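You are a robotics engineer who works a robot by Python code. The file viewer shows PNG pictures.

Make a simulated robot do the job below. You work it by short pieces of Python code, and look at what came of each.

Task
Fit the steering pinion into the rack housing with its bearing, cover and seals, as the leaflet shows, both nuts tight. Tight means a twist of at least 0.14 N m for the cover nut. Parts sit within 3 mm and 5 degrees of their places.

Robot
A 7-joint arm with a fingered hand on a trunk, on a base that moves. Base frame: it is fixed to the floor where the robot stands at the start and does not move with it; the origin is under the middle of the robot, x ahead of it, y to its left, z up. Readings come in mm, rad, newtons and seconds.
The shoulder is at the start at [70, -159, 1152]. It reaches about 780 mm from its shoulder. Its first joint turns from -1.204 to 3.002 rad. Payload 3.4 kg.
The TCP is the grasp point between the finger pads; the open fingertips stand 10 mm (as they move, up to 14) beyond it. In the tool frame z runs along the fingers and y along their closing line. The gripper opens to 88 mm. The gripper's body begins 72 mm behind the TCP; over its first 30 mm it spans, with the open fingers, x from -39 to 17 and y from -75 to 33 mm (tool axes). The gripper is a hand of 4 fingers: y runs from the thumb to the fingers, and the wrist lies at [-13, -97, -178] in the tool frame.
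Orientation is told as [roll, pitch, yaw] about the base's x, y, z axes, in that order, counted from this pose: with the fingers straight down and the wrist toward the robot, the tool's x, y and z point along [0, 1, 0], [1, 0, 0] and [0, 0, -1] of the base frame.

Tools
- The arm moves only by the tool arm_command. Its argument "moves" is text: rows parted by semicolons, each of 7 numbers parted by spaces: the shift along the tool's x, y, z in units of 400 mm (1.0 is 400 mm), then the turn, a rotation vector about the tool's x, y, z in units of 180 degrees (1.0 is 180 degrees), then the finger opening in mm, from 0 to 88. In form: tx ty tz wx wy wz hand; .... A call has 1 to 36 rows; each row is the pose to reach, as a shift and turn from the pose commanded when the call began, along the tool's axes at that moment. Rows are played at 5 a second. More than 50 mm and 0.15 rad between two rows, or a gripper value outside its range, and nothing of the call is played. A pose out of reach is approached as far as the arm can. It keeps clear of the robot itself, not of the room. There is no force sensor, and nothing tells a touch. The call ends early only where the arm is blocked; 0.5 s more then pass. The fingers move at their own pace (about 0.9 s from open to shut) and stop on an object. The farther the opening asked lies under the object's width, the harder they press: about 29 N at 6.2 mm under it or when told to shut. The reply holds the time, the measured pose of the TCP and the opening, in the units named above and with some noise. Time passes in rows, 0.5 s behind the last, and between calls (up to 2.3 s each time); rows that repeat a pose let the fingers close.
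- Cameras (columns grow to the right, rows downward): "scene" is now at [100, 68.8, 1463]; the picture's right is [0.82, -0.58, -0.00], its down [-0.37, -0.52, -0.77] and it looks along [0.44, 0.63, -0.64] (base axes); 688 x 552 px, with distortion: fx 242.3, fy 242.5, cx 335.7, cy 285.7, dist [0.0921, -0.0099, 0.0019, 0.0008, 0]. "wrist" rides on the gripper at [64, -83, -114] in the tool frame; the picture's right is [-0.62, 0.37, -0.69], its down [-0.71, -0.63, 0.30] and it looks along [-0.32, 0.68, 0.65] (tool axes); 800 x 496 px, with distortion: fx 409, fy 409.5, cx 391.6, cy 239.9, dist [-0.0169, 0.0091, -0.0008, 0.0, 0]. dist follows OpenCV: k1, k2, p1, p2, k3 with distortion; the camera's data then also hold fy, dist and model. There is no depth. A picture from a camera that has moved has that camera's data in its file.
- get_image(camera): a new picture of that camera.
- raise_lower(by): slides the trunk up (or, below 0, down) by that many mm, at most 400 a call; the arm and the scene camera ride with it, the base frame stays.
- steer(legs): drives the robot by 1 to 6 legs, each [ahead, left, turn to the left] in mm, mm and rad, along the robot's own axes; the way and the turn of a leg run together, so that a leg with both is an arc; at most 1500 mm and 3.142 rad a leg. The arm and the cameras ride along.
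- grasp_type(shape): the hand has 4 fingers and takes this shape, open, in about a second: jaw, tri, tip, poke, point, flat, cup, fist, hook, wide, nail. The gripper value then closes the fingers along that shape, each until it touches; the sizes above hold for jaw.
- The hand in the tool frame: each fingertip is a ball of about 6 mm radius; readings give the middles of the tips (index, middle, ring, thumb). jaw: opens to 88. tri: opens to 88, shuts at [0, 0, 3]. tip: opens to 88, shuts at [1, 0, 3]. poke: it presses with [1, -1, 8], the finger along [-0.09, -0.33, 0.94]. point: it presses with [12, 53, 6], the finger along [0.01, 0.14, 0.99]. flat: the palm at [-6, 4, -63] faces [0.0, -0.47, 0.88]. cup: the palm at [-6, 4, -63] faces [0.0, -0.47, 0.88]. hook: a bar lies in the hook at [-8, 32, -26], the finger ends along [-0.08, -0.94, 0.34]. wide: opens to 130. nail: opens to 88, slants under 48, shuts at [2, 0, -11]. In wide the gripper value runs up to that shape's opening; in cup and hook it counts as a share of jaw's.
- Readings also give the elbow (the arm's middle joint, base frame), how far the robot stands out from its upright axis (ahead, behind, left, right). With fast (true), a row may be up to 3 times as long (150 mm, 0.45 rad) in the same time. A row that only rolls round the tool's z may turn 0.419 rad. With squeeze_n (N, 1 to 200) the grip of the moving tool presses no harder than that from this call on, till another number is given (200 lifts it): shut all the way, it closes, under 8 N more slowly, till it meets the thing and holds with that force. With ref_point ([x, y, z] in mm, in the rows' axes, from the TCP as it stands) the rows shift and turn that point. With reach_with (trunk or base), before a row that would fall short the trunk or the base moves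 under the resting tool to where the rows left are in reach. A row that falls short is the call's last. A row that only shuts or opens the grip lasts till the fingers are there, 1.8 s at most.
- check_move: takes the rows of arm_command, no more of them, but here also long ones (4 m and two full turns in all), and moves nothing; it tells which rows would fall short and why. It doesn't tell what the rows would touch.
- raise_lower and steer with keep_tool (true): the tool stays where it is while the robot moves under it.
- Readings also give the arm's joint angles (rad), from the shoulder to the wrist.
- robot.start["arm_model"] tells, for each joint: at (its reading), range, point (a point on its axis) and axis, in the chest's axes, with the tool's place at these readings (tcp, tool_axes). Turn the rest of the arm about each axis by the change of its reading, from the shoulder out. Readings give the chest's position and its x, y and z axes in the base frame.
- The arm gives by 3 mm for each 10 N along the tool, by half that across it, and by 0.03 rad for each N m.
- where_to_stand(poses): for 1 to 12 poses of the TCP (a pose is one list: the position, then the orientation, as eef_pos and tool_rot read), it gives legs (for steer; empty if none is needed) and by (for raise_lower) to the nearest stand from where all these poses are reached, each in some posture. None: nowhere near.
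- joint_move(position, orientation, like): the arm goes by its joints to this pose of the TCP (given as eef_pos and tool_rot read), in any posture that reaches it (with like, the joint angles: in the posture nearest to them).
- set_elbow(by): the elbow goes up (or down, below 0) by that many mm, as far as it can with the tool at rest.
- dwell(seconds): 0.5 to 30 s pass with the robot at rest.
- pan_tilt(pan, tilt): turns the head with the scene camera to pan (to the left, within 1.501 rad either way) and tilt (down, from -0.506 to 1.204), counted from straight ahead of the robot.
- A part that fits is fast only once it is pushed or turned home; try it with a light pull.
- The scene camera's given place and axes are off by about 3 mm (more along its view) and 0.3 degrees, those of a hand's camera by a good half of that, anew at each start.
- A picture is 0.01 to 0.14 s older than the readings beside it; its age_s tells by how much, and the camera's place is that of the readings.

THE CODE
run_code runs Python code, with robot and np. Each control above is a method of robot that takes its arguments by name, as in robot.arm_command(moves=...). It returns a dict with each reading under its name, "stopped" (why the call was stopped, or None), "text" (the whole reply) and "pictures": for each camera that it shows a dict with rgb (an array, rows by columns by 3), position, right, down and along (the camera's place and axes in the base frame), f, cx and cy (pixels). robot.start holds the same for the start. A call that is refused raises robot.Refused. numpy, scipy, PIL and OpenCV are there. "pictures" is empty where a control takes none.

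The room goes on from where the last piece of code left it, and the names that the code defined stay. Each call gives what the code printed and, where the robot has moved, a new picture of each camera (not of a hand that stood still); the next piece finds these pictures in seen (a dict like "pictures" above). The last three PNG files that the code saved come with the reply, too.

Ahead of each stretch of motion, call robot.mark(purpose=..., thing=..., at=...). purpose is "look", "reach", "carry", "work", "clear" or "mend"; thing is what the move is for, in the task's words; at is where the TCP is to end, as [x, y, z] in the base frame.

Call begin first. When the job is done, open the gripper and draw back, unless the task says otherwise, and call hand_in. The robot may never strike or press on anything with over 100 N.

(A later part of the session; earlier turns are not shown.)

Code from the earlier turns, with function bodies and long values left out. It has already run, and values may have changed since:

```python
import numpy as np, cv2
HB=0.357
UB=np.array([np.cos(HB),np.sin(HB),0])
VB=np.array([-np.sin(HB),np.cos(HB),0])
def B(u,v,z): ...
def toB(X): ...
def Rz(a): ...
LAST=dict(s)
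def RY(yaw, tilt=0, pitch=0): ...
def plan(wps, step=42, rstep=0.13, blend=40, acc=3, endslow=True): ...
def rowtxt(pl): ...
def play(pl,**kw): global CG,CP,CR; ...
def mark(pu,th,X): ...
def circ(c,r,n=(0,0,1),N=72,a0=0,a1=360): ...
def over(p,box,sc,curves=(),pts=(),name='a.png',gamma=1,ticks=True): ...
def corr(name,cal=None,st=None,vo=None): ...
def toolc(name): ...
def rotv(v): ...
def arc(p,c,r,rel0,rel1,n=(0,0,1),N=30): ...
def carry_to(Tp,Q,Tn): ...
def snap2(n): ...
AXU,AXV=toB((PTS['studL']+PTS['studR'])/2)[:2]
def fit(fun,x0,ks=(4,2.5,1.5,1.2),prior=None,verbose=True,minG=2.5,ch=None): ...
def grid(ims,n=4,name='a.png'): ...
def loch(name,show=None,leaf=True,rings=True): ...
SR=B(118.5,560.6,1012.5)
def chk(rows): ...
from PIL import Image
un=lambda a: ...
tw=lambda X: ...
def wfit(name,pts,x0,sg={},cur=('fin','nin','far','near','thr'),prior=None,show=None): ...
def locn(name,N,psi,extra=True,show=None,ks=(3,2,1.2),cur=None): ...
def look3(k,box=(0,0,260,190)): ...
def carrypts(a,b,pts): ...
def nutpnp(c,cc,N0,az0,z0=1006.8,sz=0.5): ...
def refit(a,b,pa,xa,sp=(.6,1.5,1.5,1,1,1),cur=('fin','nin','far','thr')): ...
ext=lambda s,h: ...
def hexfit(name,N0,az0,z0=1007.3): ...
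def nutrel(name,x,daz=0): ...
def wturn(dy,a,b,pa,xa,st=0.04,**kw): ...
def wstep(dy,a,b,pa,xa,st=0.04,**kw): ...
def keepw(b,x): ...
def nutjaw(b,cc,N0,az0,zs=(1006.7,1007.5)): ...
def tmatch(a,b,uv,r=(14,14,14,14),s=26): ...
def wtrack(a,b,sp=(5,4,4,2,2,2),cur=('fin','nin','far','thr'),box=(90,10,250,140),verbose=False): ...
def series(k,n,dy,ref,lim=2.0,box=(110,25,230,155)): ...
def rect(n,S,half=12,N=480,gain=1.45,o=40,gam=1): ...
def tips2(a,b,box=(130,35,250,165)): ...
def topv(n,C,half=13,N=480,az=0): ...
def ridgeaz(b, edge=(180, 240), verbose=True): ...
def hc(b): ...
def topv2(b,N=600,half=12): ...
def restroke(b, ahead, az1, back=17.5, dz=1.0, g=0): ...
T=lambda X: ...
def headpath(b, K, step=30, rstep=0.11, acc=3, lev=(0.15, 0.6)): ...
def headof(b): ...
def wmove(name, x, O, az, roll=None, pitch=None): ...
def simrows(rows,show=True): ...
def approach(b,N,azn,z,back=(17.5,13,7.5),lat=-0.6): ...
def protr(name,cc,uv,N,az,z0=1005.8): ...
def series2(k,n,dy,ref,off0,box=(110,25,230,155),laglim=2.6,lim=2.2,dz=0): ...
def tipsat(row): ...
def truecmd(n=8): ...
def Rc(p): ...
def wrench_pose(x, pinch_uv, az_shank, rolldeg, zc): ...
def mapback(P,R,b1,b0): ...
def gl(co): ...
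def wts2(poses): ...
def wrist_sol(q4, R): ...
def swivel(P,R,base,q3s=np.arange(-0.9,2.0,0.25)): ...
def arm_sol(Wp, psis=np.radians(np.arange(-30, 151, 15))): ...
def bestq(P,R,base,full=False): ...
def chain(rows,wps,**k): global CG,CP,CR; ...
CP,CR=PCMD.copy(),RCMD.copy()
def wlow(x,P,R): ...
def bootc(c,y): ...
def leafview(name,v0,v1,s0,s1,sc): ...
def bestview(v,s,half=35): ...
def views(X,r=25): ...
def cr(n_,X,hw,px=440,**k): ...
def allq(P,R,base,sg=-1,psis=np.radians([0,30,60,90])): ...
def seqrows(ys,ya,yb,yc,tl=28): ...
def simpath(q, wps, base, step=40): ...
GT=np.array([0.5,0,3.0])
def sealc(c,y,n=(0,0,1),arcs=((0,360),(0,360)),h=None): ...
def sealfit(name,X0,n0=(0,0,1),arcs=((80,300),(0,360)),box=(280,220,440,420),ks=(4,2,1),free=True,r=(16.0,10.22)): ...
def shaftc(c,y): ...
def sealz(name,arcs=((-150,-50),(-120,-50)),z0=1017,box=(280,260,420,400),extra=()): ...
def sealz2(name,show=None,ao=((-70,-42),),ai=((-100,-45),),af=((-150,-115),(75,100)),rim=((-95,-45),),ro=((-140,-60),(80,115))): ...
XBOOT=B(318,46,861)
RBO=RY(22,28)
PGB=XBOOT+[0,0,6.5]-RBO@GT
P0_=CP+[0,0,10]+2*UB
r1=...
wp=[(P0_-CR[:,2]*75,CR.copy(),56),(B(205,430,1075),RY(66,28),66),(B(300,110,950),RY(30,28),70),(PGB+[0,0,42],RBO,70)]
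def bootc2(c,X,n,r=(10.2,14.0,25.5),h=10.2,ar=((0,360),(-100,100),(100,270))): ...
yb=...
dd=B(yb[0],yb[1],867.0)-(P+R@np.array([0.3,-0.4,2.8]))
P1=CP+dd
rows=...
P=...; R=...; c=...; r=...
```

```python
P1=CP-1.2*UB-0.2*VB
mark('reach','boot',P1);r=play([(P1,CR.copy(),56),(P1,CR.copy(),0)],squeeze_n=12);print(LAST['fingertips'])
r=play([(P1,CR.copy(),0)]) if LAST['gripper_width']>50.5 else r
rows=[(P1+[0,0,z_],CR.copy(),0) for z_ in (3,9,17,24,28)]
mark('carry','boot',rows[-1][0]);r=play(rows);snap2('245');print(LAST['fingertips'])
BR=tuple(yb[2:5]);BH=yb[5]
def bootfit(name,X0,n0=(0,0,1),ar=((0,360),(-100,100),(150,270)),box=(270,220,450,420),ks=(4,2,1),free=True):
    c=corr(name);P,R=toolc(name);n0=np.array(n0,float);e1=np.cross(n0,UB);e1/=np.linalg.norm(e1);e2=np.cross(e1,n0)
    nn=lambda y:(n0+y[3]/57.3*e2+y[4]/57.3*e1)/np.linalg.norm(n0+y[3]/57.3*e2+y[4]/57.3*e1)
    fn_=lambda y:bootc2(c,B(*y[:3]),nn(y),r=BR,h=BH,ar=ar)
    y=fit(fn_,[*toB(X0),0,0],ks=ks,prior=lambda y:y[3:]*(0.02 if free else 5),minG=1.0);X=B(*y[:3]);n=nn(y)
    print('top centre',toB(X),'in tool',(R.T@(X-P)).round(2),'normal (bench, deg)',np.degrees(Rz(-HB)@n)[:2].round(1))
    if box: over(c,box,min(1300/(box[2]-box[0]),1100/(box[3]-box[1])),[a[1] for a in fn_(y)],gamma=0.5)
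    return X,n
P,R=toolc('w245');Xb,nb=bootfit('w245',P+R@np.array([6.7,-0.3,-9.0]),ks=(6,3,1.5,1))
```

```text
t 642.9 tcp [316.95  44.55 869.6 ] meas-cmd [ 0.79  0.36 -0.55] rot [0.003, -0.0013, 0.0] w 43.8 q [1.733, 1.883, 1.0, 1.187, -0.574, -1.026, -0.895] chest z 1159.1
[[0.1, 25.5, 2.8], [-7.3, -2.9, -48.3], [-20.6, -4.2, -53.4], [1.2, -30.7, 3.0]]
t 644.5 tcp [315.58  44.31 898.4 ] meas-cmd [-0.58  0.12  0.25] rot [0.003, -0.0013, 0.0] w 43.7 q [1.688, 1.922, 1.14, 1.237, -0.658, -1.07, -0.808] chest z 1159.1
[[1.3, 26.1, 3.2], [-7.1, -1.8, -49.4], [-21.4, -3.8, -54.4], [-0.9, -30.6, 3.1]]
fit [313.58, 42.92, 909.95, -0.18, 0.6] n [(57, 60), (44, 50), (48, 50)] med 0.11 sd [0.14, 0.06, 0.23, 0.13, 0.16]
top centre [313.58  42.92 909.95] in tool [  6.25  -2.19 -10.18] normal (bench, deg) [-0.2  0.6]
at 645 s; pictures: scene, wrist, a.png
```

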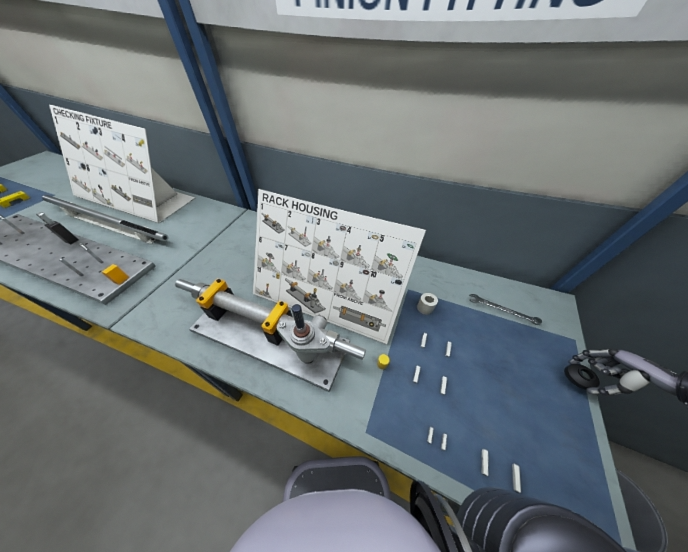

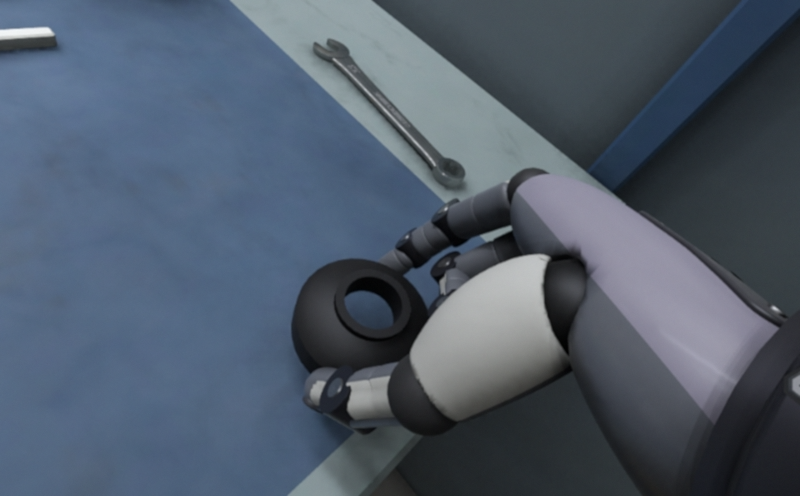

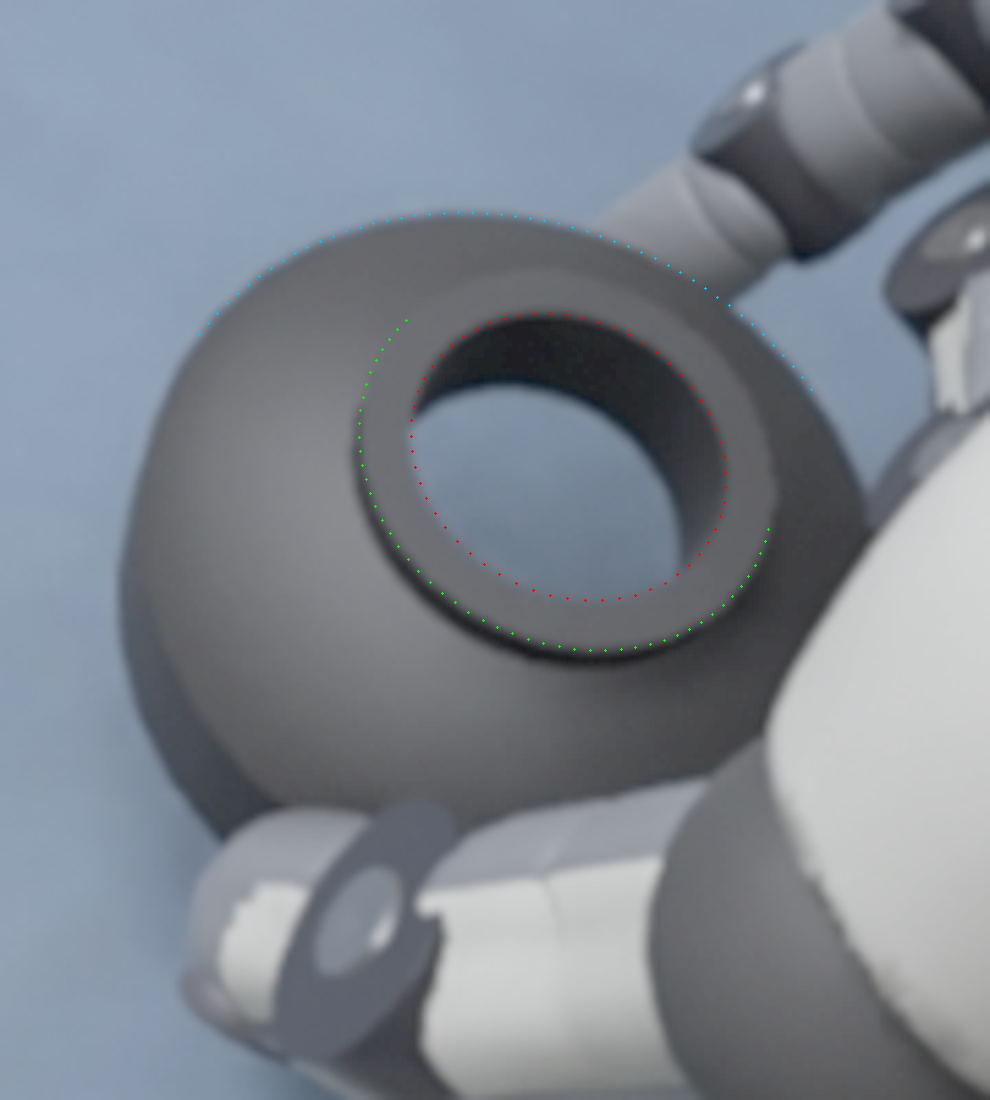

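```python
P,R=toolc('w245');BT=R.T@(Xb-P);RA=RY(63,28)
xh=Rz(HB+np.radians(153))[:,0];yh_=Rz(HB+np.radians(63))[:,0]
PA0=B(AXU,AXV,1133)-22*xh-28*yh_-RA@BT
wp=[(B(300,90,955),RY(25,28),0),(B(185,400,1105),RY(52,28),0),(PA0,RA,0)]
rows=plan(wp,blend=[30,100],step=40,acc=4);print(len(rows),toB(PA0))
print(robot.check_move(moves=rowtxt(rows+[(B(AXU,AXV,1130)-RA@BT,RA,0),(B(AXU,AXV,1020)-RA@BT,RA,0)]))['text'].split('\nfingertips')[0])
simrows(rows[::3]+[rows[-1],(B(AXU,AXV,1130)-RA@BT,RA,0),(B(AXU,AXV,1070)-RA@BT,RA,0),(B(AXU,AXV,1029)-RA@BT,RA,0)])
```

```text
19 [ 127.29  575.42 1121.07]
every row is in reach
[314.  50. 906.] [370 307 375 287 144   0] [ 1.67  1.93  1.17  1.27 -0.68 -1.07 -0.77]
[293. 110. 964.] [370 307 312 244 202   0] [ 1.57  2.06  1.43  1.62 -0.83 -1.08 -0.53]
[ 256.  209. 1013.] [339 307 218 200 240   0] [ 1.52  2.1   1.61  1.99 -0.9  -1.07 -0.29]
[ 219.  308. 1061.] [272 307 145 202 240   0] [ 1.5   2.    1.81  2.23 -0.94 -1.07 -0.  ]
[ 182.  411. 1100.] [223 307 123 182 240   0] [ 1.49  1.69  2.01  2.35 -1.04 -1.07  0.36]
[ 145.  520. 1116.] [202 227 160  71 240   0] [ 1.51  1.21  2.06  2.32 -1.29 -1.11  0.74]
[ 127.  575. 1121.] [198 188 179  25 240   0] [ 1.55  0.96  2.02  2.24 -1.4  -1.13  0.85]
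[ 127.  575. 1121.] [198 188 179  25 240   0] [ 1.55  0.96  2.02  2.24 -1.4  -1.13  0.85]
[ 120.  610. 1118.] [186 163 183  10 240   0] [ 1.57  0.83  1.97  2.19 -1.48 -1.12  0.93]
[ 120.  610. 1058.] [166 119 153 -15 225   0] [ 1.45  0.87  1.88  2.25 -1.64 -1.01  0.92]
[ 120.  610. 1017.] [152  94 133 -15 208   0] [ 1.37  0.89  1.81  2.27 -1.75 -0.94  0.92]
at 645 s; pictures: scene, wrist
```

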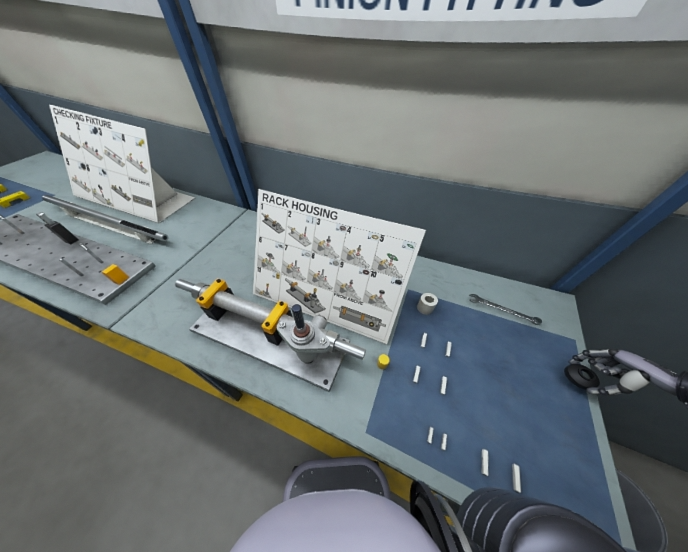

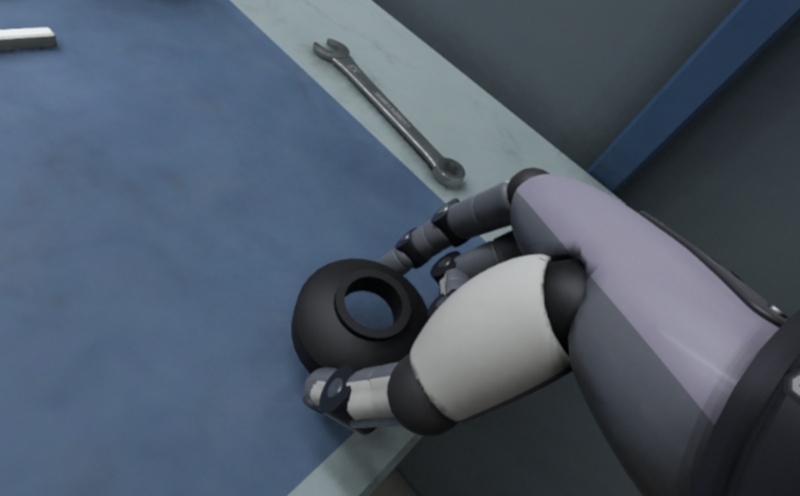

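```python
mark('carry','boot',rows[-1][0]);r=play(rows);snap2('246');print(LAST['fingertips'],toB(LAST['elbow']),[l for l in r['text'].split('\n') if 'reach' in l])
P,R=toolc('w246');EXTRA_CYL=[(*toB(P+R@BT)[:2],27,toB(P+R@BT)[2]-21,toB(P+R@BT)[2])]
loch('w246',leaf=False);P,R=toolc('w246');Xb,nb=bootfit('w246',P+R@BT,box=None)
c=corr('w246');over(c,(200,200,460,496),4,[circ(B(AXU,AXV,1098.4),7.2),circ(B(AXU,AXV,1014.5),22.2),circ(Xb,10.3),circ(SR,3.2),circ(B(AXU,AXV,1017.56),16)],gamma=0.7)
```

```text
t 649.7 tcp [ 128.79  576.22 1121.9 ] meas-cmd [1.5  0.8  0.83] rot [0.0049, -0.0013, -0.0036] w 43.2 q [1.628, 0.983, 1.943, 2.25, -1.37, -1.089, 0.85] chest z 1156.8
[[1.3, 26.1, 3.2], [-7.1, -1.8, -49.4], [-20.9, -3.2, -55.3], [1.7, -31.2, 2.8]] [ 196.2   168.35 1180.3 ] []
loch w246 shift [ 0.35  0.53 -0.83] pts 223 tool [ 127.21  575.58 1122.34] off [-0.08  0.16  1.27]
fit [125.4, 574.69, 1134.39, 0.01, 0.65] n [(57, 60), (50, 50), (45, 50)] med 0.13 sd [0.08, 0.14, 0.24, 0.18, 0.15]
top centre [ 125.4   574.69 1134.39] in tool [  6.69  -1.58 -10.1 ] normal (bench, deg) [0.  0.6]
at 650 s; pictures: scene, wrist, a.png
```

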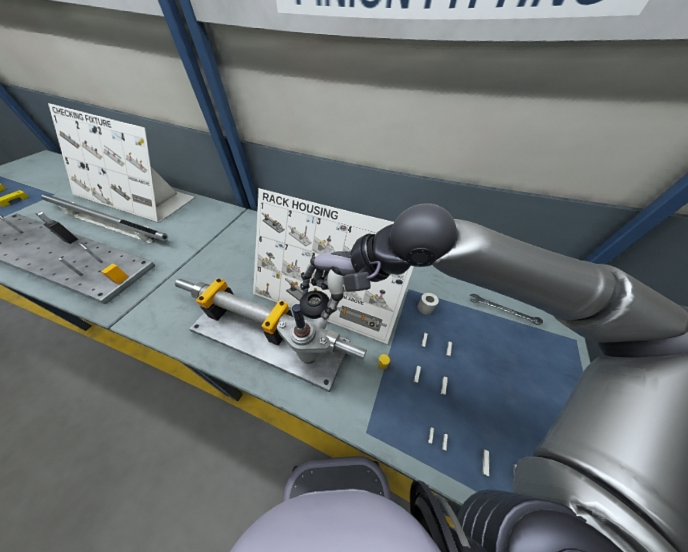

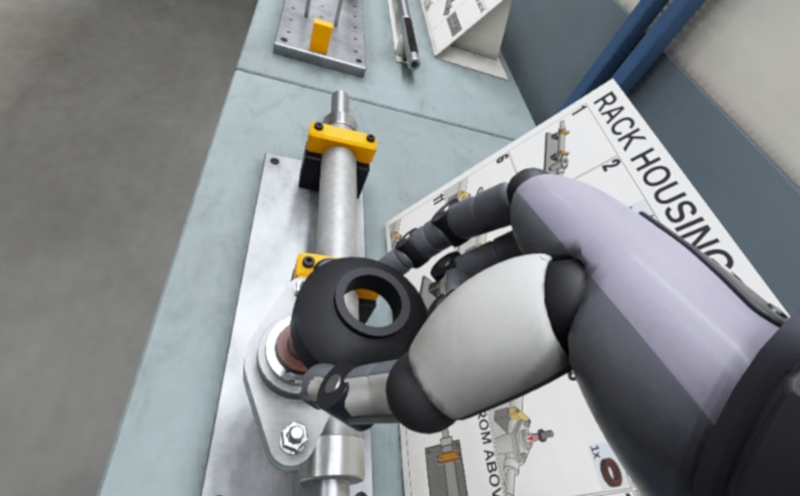

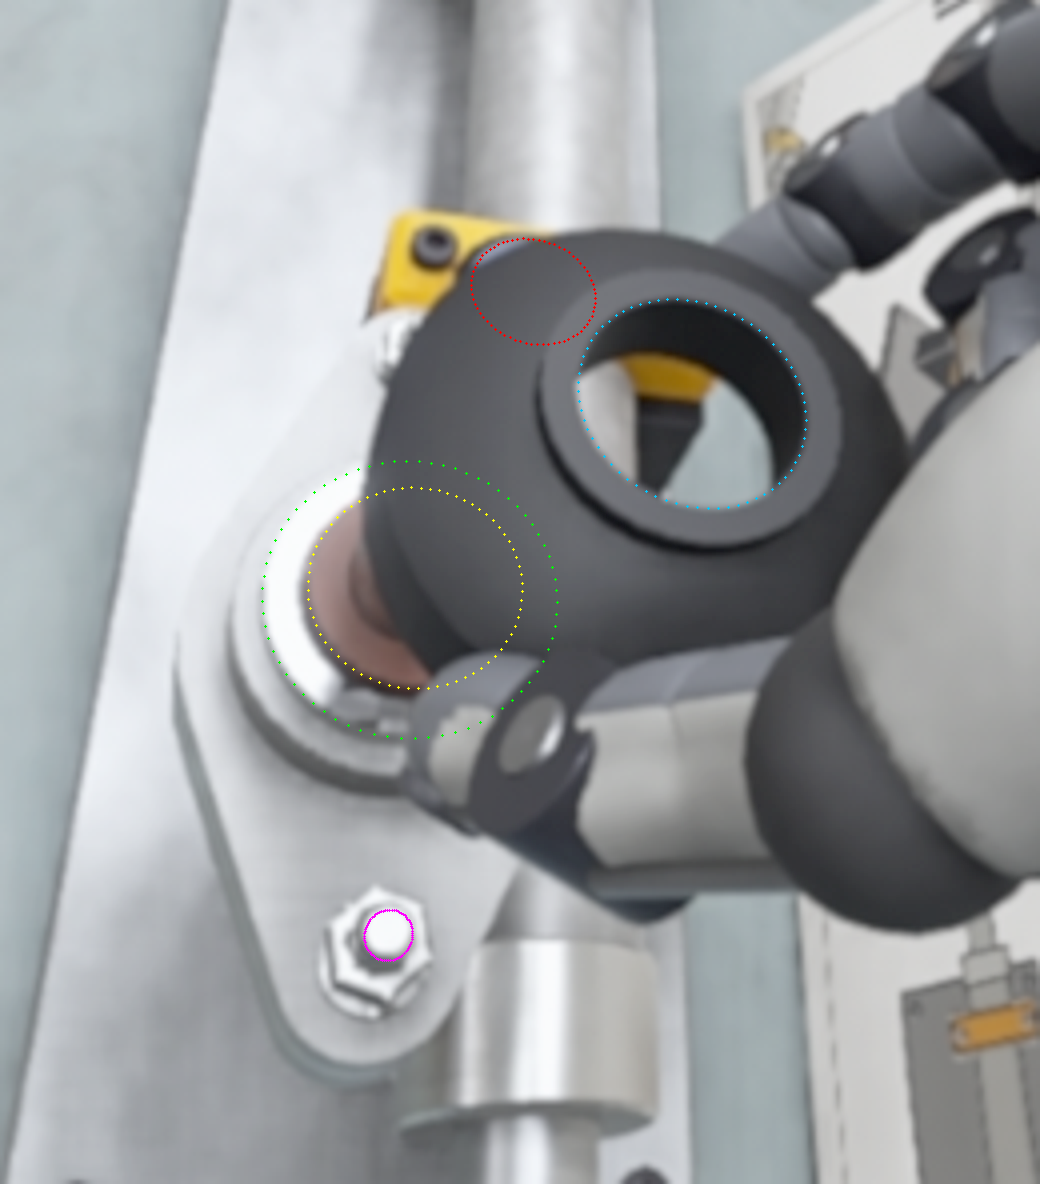

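```python
Q_=rotv(np.cross(nb,[0,0,1])*0.7);p1,R1=carry_to(Xb,Q_,B(AXU,AXV,1126))
rows=plan([(p1,R1,0)],step=14,acc=2)+[(p1+[0,0,-z_],R1,0) for z_ in (5,11,15,19,24,32,43,55,66,72,74)]
chk(rows);mark('carry','boot',rows[-1][0]);r=play(rows);snap2('247');print(LAST['fingertips'])
P,R=toolc('w247');BT=np.array([6.6,-1.7,-10.1]);EXTRA_CYL=[(*toB(P+R@BT)[:2],27,toB(P+R@BT)[2]-21,toB(P+R@BT)[2])]
loch('w247',leaf=False);P,R=toolc('w247');Xb,nb=bootfit('w247',P+R@BT,ar=((-95,95),(-110,100),(215,275)),box=(260,180,470,440))
```

```text
15 every row is in reach
t 653.1 tcp [ 122.06  608.83 1039.5 ] meas-cmd [ 1.43 -0.75  0.81] rot [0.0011, 0.0017, -0.0055] w 43.2 q [1.487, 0.906, 1.778, 2.278, -1.669, -0.929, 0.934] chest z 1156.6
[[1.3, 26.1, 3.2], [-7.1, -1.8, -49.4], [-20.9, -3.2, -55.3], [0.5, -30.7, 3.6]]
loch w247 shift [ 0.6   0.42 -1.49] pts 118 tool [ 119.77  609.03 1040.79] off [-0.86 -0.55  2.1 ]
fit [118.31, 608.0, 1052.7, -0.29, 0.13] n [(48, 60), (50, 50), (49, 50)] med 0.14 sd [0.08, 0.15, 0.29, 0.26, 0.18]
top centre [ 118.31  608.   1052.7 ] in tool [  6.39  -1.5  -10.1 ] normal (bench, deg) [-0.3  0.1]
at 653 s; pictures: scene, wrist, a.png
```

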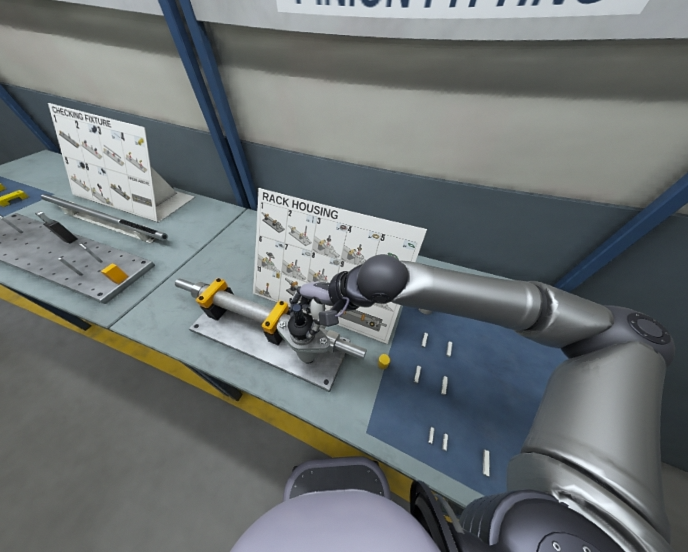

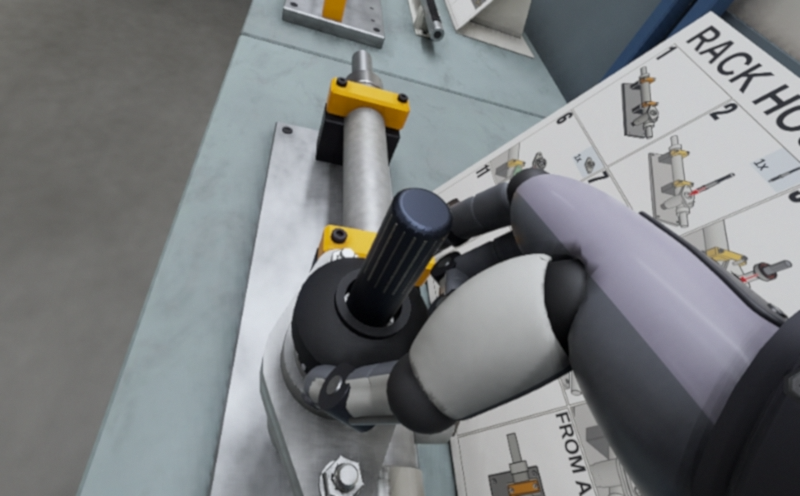

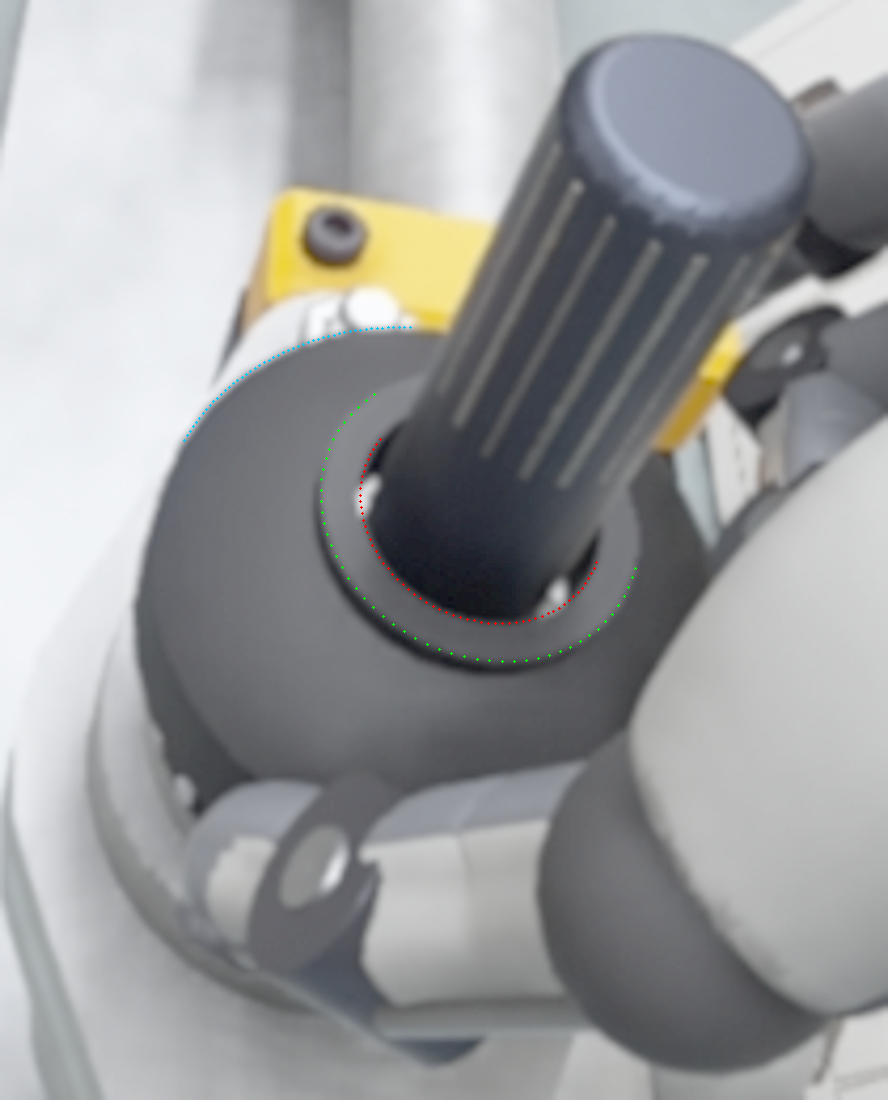

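```python
p1=CP+0.4*UB+0.5*VB
rows=[(p1+[0,0,-z_],CR.copy(),0) for z_ in (2,4.5,7,10,13.5,16.5,19,21.5,23.5,25)]
mark('work','boot',rows[-1][0]);r=play(rows);snap2('248');print(LAST['fingertips'])
EXTRA_CYL=[(AXU,AXV,27,1009,1030)]
loch('w248',leaf=False,show=(230,200,480,496));P,R=toolc('w248');Image.open('a.png').save('b.png');Xb,nb=bootfit('w248',P+R@BT,ar=((-95,95),(-110,100),(215,275)),box=(260,180,470,440),ks=(5,3,1.5,1))
```

```text
t 655.3 tcp [ 121.22  610.   1018.3 ] meas-cmd [ 0.18 -0.08  4.61] rot [0.0081, 0.0019, -0.0035] w 43.1 q [1.433, 0.911, 1.758, 2.283, -1.735, -0.894, 0.93] chest z 1156.5
[[-0.1, 26.3, 3.0], [-7.1, -1.8, -49.4], [-20.9, -3.2, -55.3], [2.0, -31.3, 2.6]]
loch w248 shift [-0.24 -0.65 -1.34] pts 101 tool [ 120.23  609.57 1018.4 ] off [-0.81 -0.51  4.71]
fit [118.45, 608.57, 1031.76, -0.46, -0.05] n [(51, 60), (50, 50), (50, 50)] med 0.13 sd [0.08, 0.17, 0.31, 0.26, 0.17]
top centre [ 118.45  608.57 1031.76] in tool [  7.35  -1.52 -11.24] normal (bench, deg) [-0.5 -0.1]
at 655 s; pictures: scene, wrist, b.png, a.png
```

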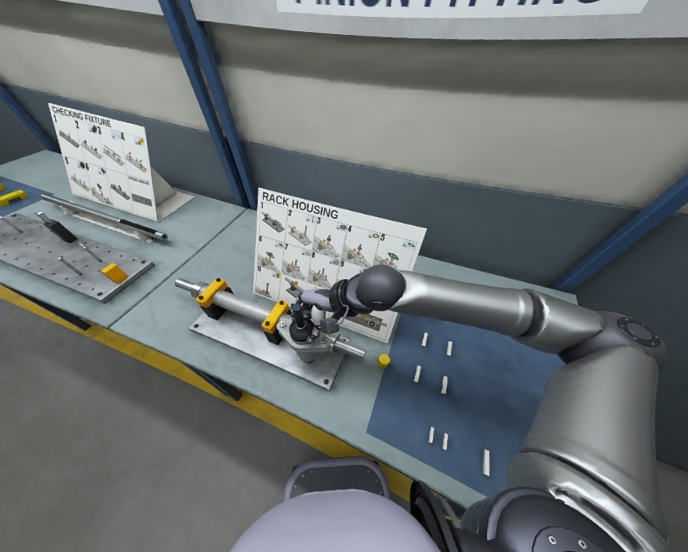

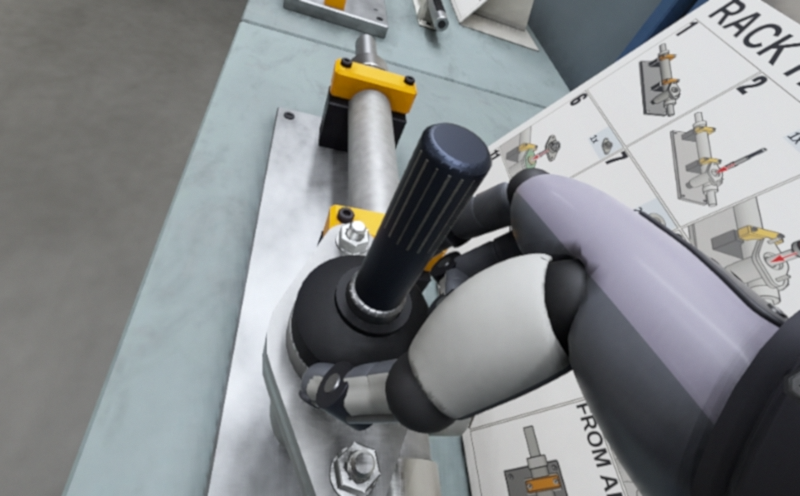

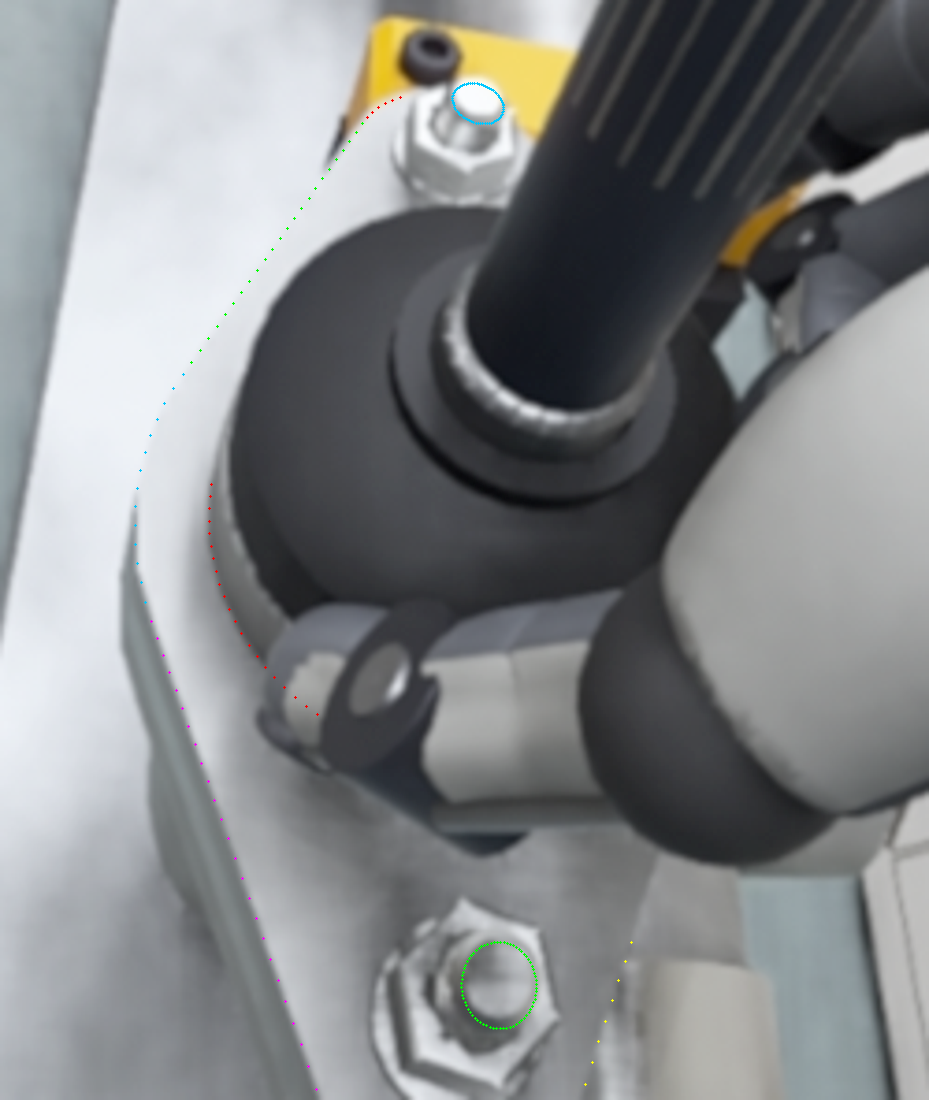

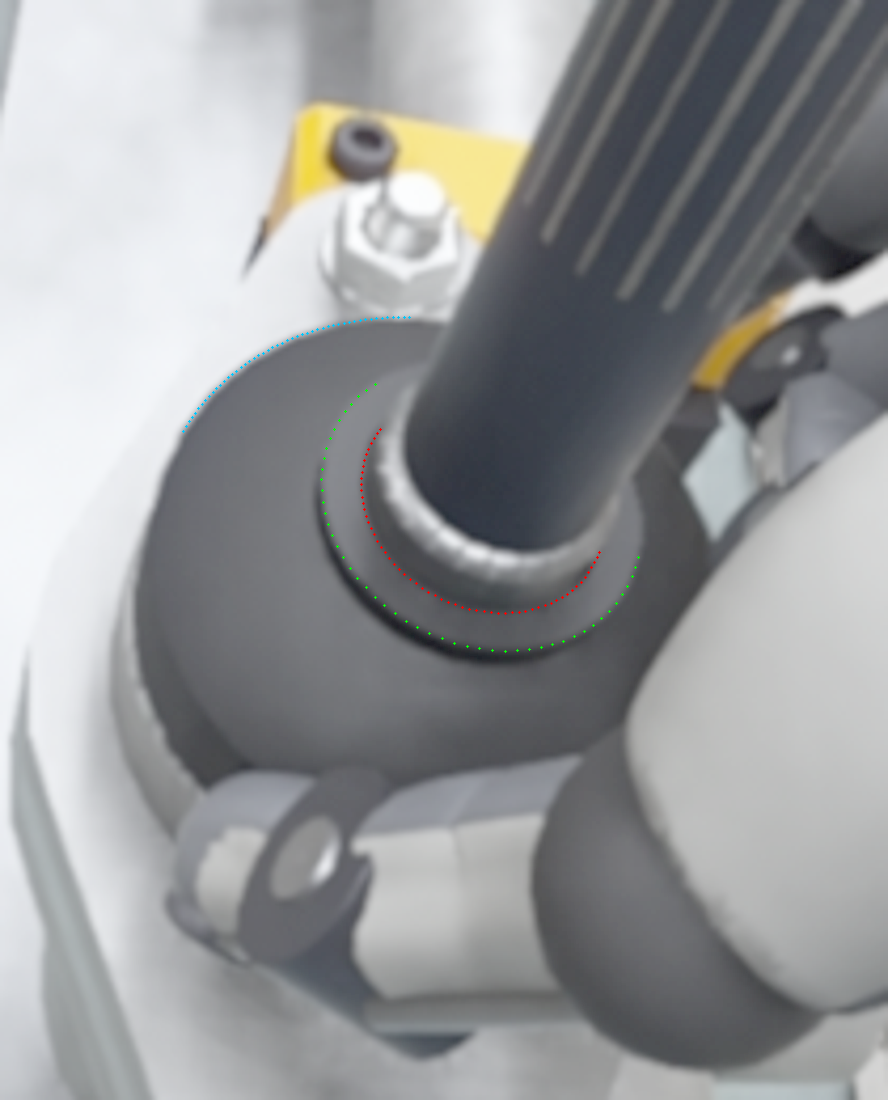

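```python
c=corr('w248');A0=lambda z_,r_:arc(c,B(AXU,AXV,z_),r_,-100,-20,N=25)
ims=[over(c,(275,310,335,400),11,[],name=None,gamma=0.7),over(c,(275,310,335,400),11,[A0(1009.06,25.9),A0(1011.76,25.44),A0(998.9,25.9),A0(1021.8,25.44)],name=None,gamma=0.7)]
grid(ims,2)
c=corr('w245');P,R=toolc('w245');Xb5=P+R@np.array([6.25,-2.19,-10.18])
y=fit(lambda y:[(c,arc(c,Xb5-[0,0,y[0]],25.44,-80,-35),0),(c,arc(c,Xb5-[0,0,y[1]],10.3,130,230),0)],[20,10],ks=(3,1.5,1))
c=corr('w244');y=fit(lambda y:[(c,arc(c,B(315.18,45.48,881.04-y[0]),25.44,-80,-25),0),(c,arc(c,B(315.18,45.48,881.04-y[1]),10.3,130,230),0)],[20,10],ks=(3,1.5,1))
```

```text
fit [19.88, 9.6] n [(27, 30), (30, 30)] med 0.13 sd [0.22, 0.06]
fit [20.39, 9.83] n [(30, 30), (5, 30)] med 0.12 sd [0.13, 0.15]
at 655 s; pictures: a.png
```

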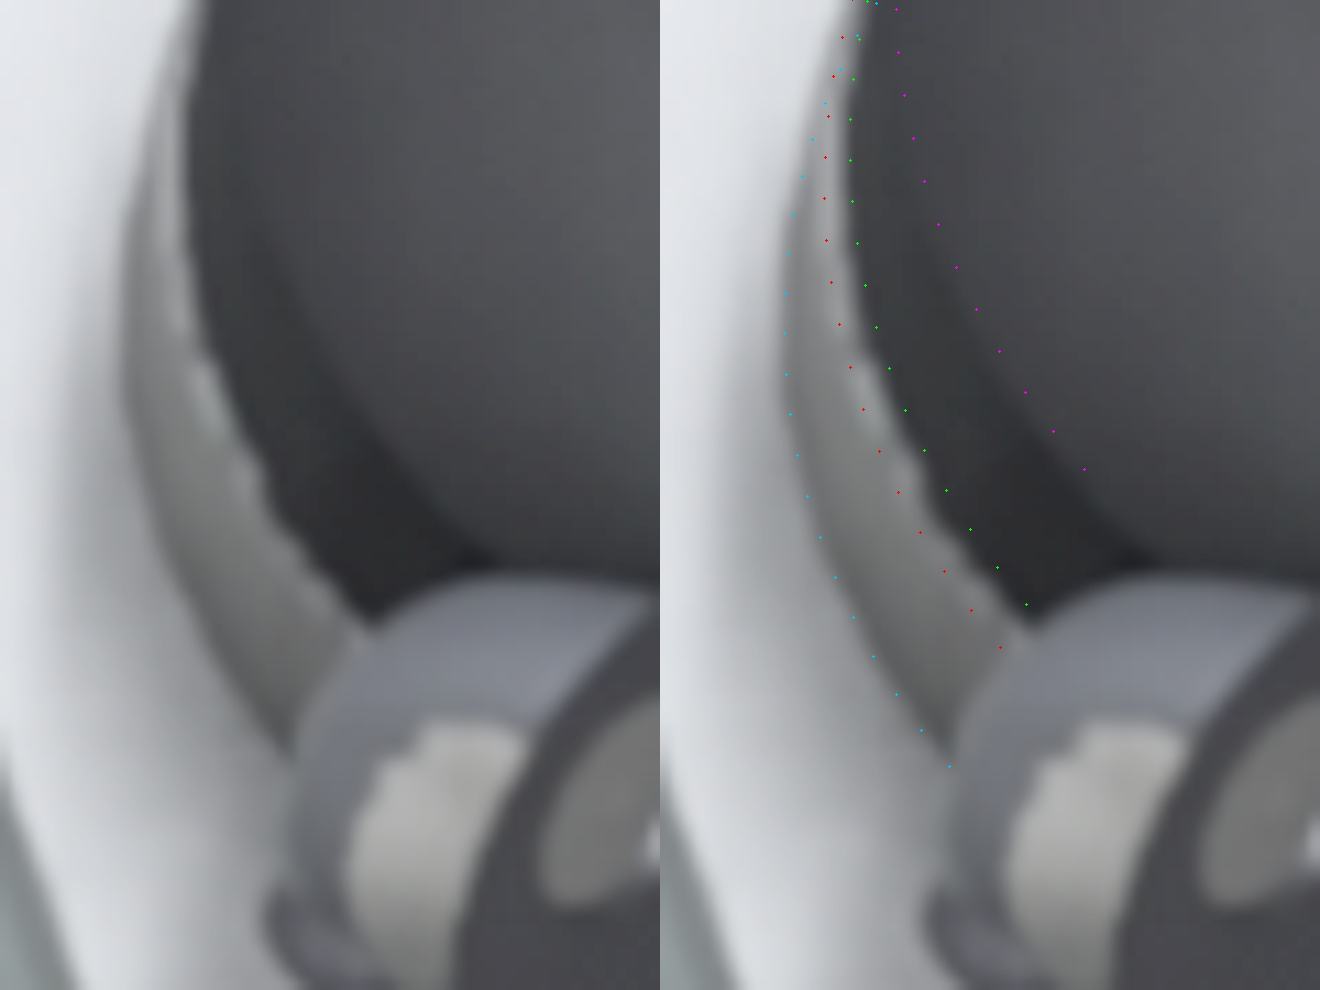

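```python
P0_=CP+[0,0,3.8];P2=P0_-1.2*yh_-0.4*xh;zc=1035.6-toB(P0_)[2];print(toB(P0_),zc)
rows=[(P0_,CR.copy(),0),(P0_,CR.copy(),56),(P2+[0,0,4],CR.copy(),57),(P2+[0,0,13],CR.copy(),54),(P2+[0,0,zc+3],CR.copy(),44),(P2+[0,0,zc+4],CR.copy(),28),(P2+[0,0,zc+2.5],CR.copy(),28)]
rows+=[(P2+[0,0,zc-z_]+0.2*z_*xh,CR.copy(),28) for z_ in (0.5,3.5,6.5,9,10.5)]
chk(rows);mark('work','boot',rows[-1][0]);r=play(rows,squeeze_n=200);snap2('249');print(LAST['fingertips'])
loch('w249',leaf=False);c=corr('w249')
over(c,(250,230,450,440),5.2,[A0(1009.06,25.9),A0(1011.0,25.44),A0(998.9,25.9),circ(B(AXU,AXV,1031.5),13.5)],gamma=0.6)
```

```text
[ 121.03  610.08 1017.49] 18.10837425478985
12 every row is in reach
t 659.0 tcp [ 119.47  609.9  1030.9 ] meas-cmd [0.5  0.12 5.8 ] rot [0.0064, 0.0041, -0.0055] w 30.7 q [1.477, 0.908, 1.759, 2.283, -1.7, -0.906, 0.941] chest z 1155.9
[[-0.2, 21.6, 3.8], [-7.2, -3.7, -40.7], [-21.4, -6.2, -47.7], [0.8, -22.8, 3.1]]
loch w249 shift [-0.07 -0.07 -1.13] pts 104 tool [ 118.88  609.13 1031.87] off [-0.1  -0.66  6.77]
at 659 s; pictures: scene, wrist, a.png
```

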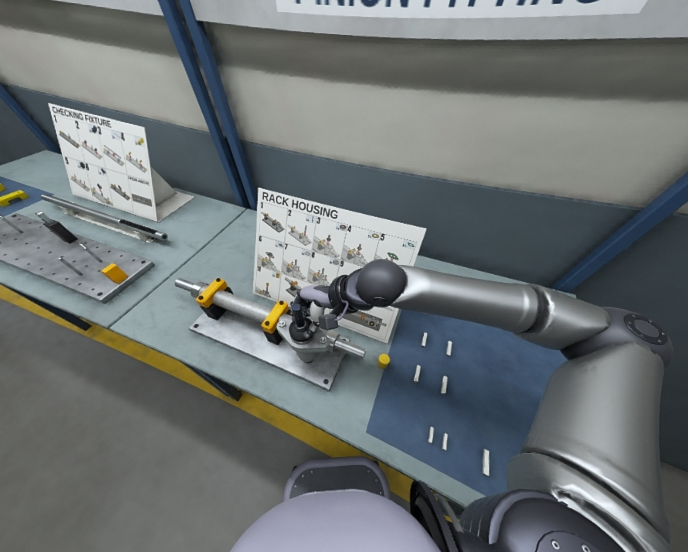

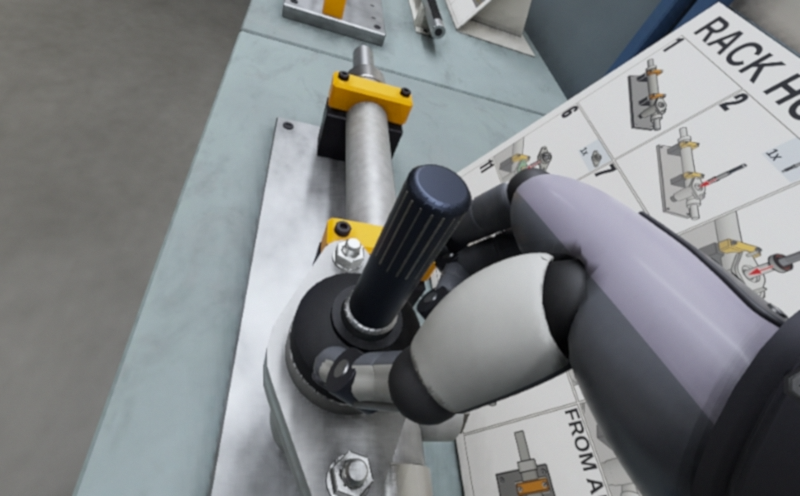

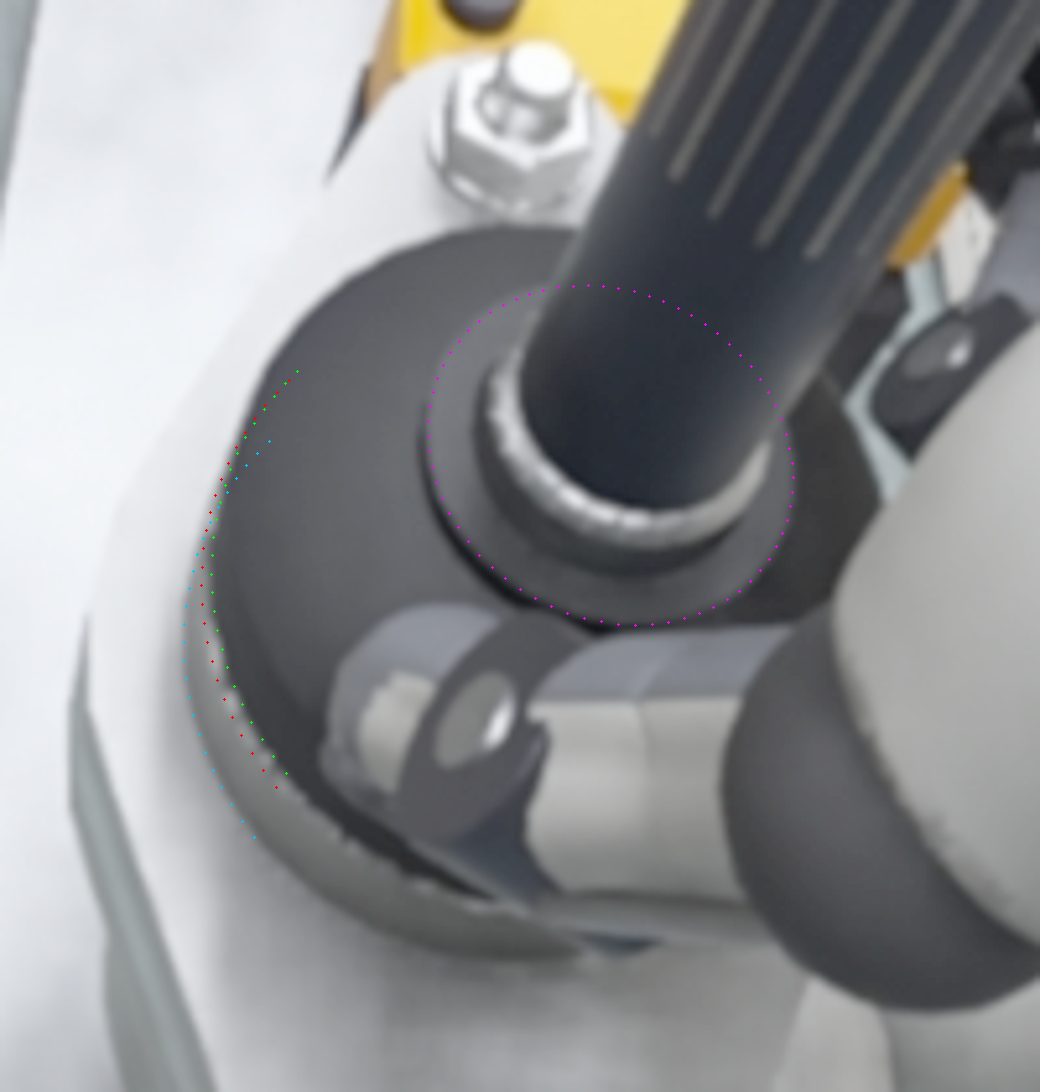

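```python
def bootz(name,skirt=(-75,-5),base=(-80,0),ring=(-110,-35),show=None):
    c=corr(name)
    def fn_(y):
        C=lambda z_:B(AXU+y[0],AXV+y[1],z_)
        return [(c,arc(c,C(998.9),25.9,*base),0),(c,arc(c,C(y[2]),25.44,*skirt),0),(c,arc(c,C(y[3]),13.52,*ring),0),(c,arc(c,C(y[3]),13.52,45,95),0),(c,arc(c,C(y[3]-9.92),25.44,215,275),0),(c,arc(c,C(y[4]),8.75,-70,70),0),(c,arc(c,C(1098.4),7.2,-180,180,N=50),0)]
    y=fit(fn_,[0,0,1010.8,1031.3,1037],ks=(2.5,1.5,1),minG=1.0,prior=lambda y:y[:2]*2)
    if show: over(c,show,min(1300/(show[2]-show[0]),1100/(show[3]-show[1])),[a[1] for a in fn_(y)],gamma=0.6)
    return y
bootz('w248',skirt=(-80,-35),base=(-80,-35));bootz('w249',show=(275,270,425,425))
```

```text
fit [-0.2, 0.03, 1010.87, 1031.44, 1037.87] n [(26, 30), (26, 30), (30, 30), (30, 30), (30, 30), (30, 30), (12, 50)] med 0.13 sd [0.02, 0.05, 0.22, 0.1, 0.09]
fit [-0.12, 0.11, 1010.49, 1031.68, 1038.15] n [(29, 30), (28, 30), (30, 30), (29, 30), (30, 30), (30, 30), (15, 50)] med 0.15 sd [0.02, 0.05, 0.17, 0.11, 0.11]
at 659 s; pictures: a.png
```

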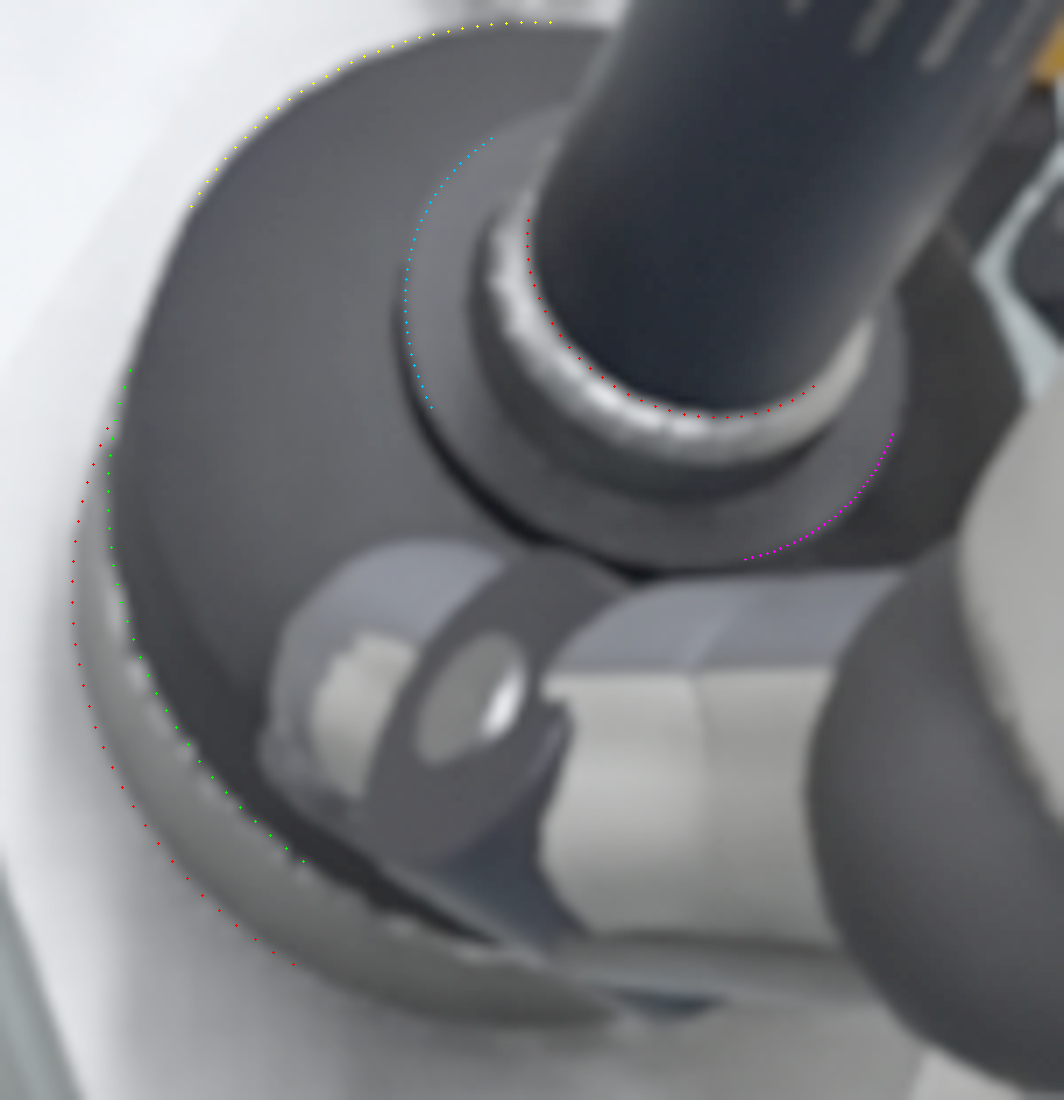

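```python
P0_=CP.copy();rows=[(P0_+[0,0,-z_]+0.2*z_*xh,CR.copy(),g_) for z_,g_ in ((1.5,24),(3.2,23),(4.5,23))]
mark('work','boot',rows[-1][0]);r=play(rows);snap2('250');print(LAST['fingertips'])
loch('w250',leaf=False);bootz('w250',show=(275,270,425,425))
```

```text
t 659.9 tcp [ 119.66  609.83 1030.8 ] meas-cmd [ 1.49 -0.36 10.2 ] rot [0.0104, 0.0037, -0.0045] w 30.1 q [1.475, 0.908, 1.758, 2.283, -1.702, -0.902, 0.941] chest z 1155.9
[[-0.2, 21.6, 3.8], [-6.6, -3.6, -42.6], [-20.9, -6.0, -48.9], [2.0, -23.3, 2.7]]
loch w250 shift [ 0.68 -0.78 -1.19] pts 104 tool [ 119.08  609.11 1031.8 ] off [ 0.9  -1.09 11.2 ]
fit [-0.11, 0.05, 1010.52, 1031.77, 1038.25] n [(30, 30), (25, 30), (30, 30), (29, 30), (29, 30), (30, 30), (9, 50)] med 0.25 sd [0.03, 0.05, 0.19, 0.11, 0.11]
at 660 s; pictures: scene, wrist, a.png
```

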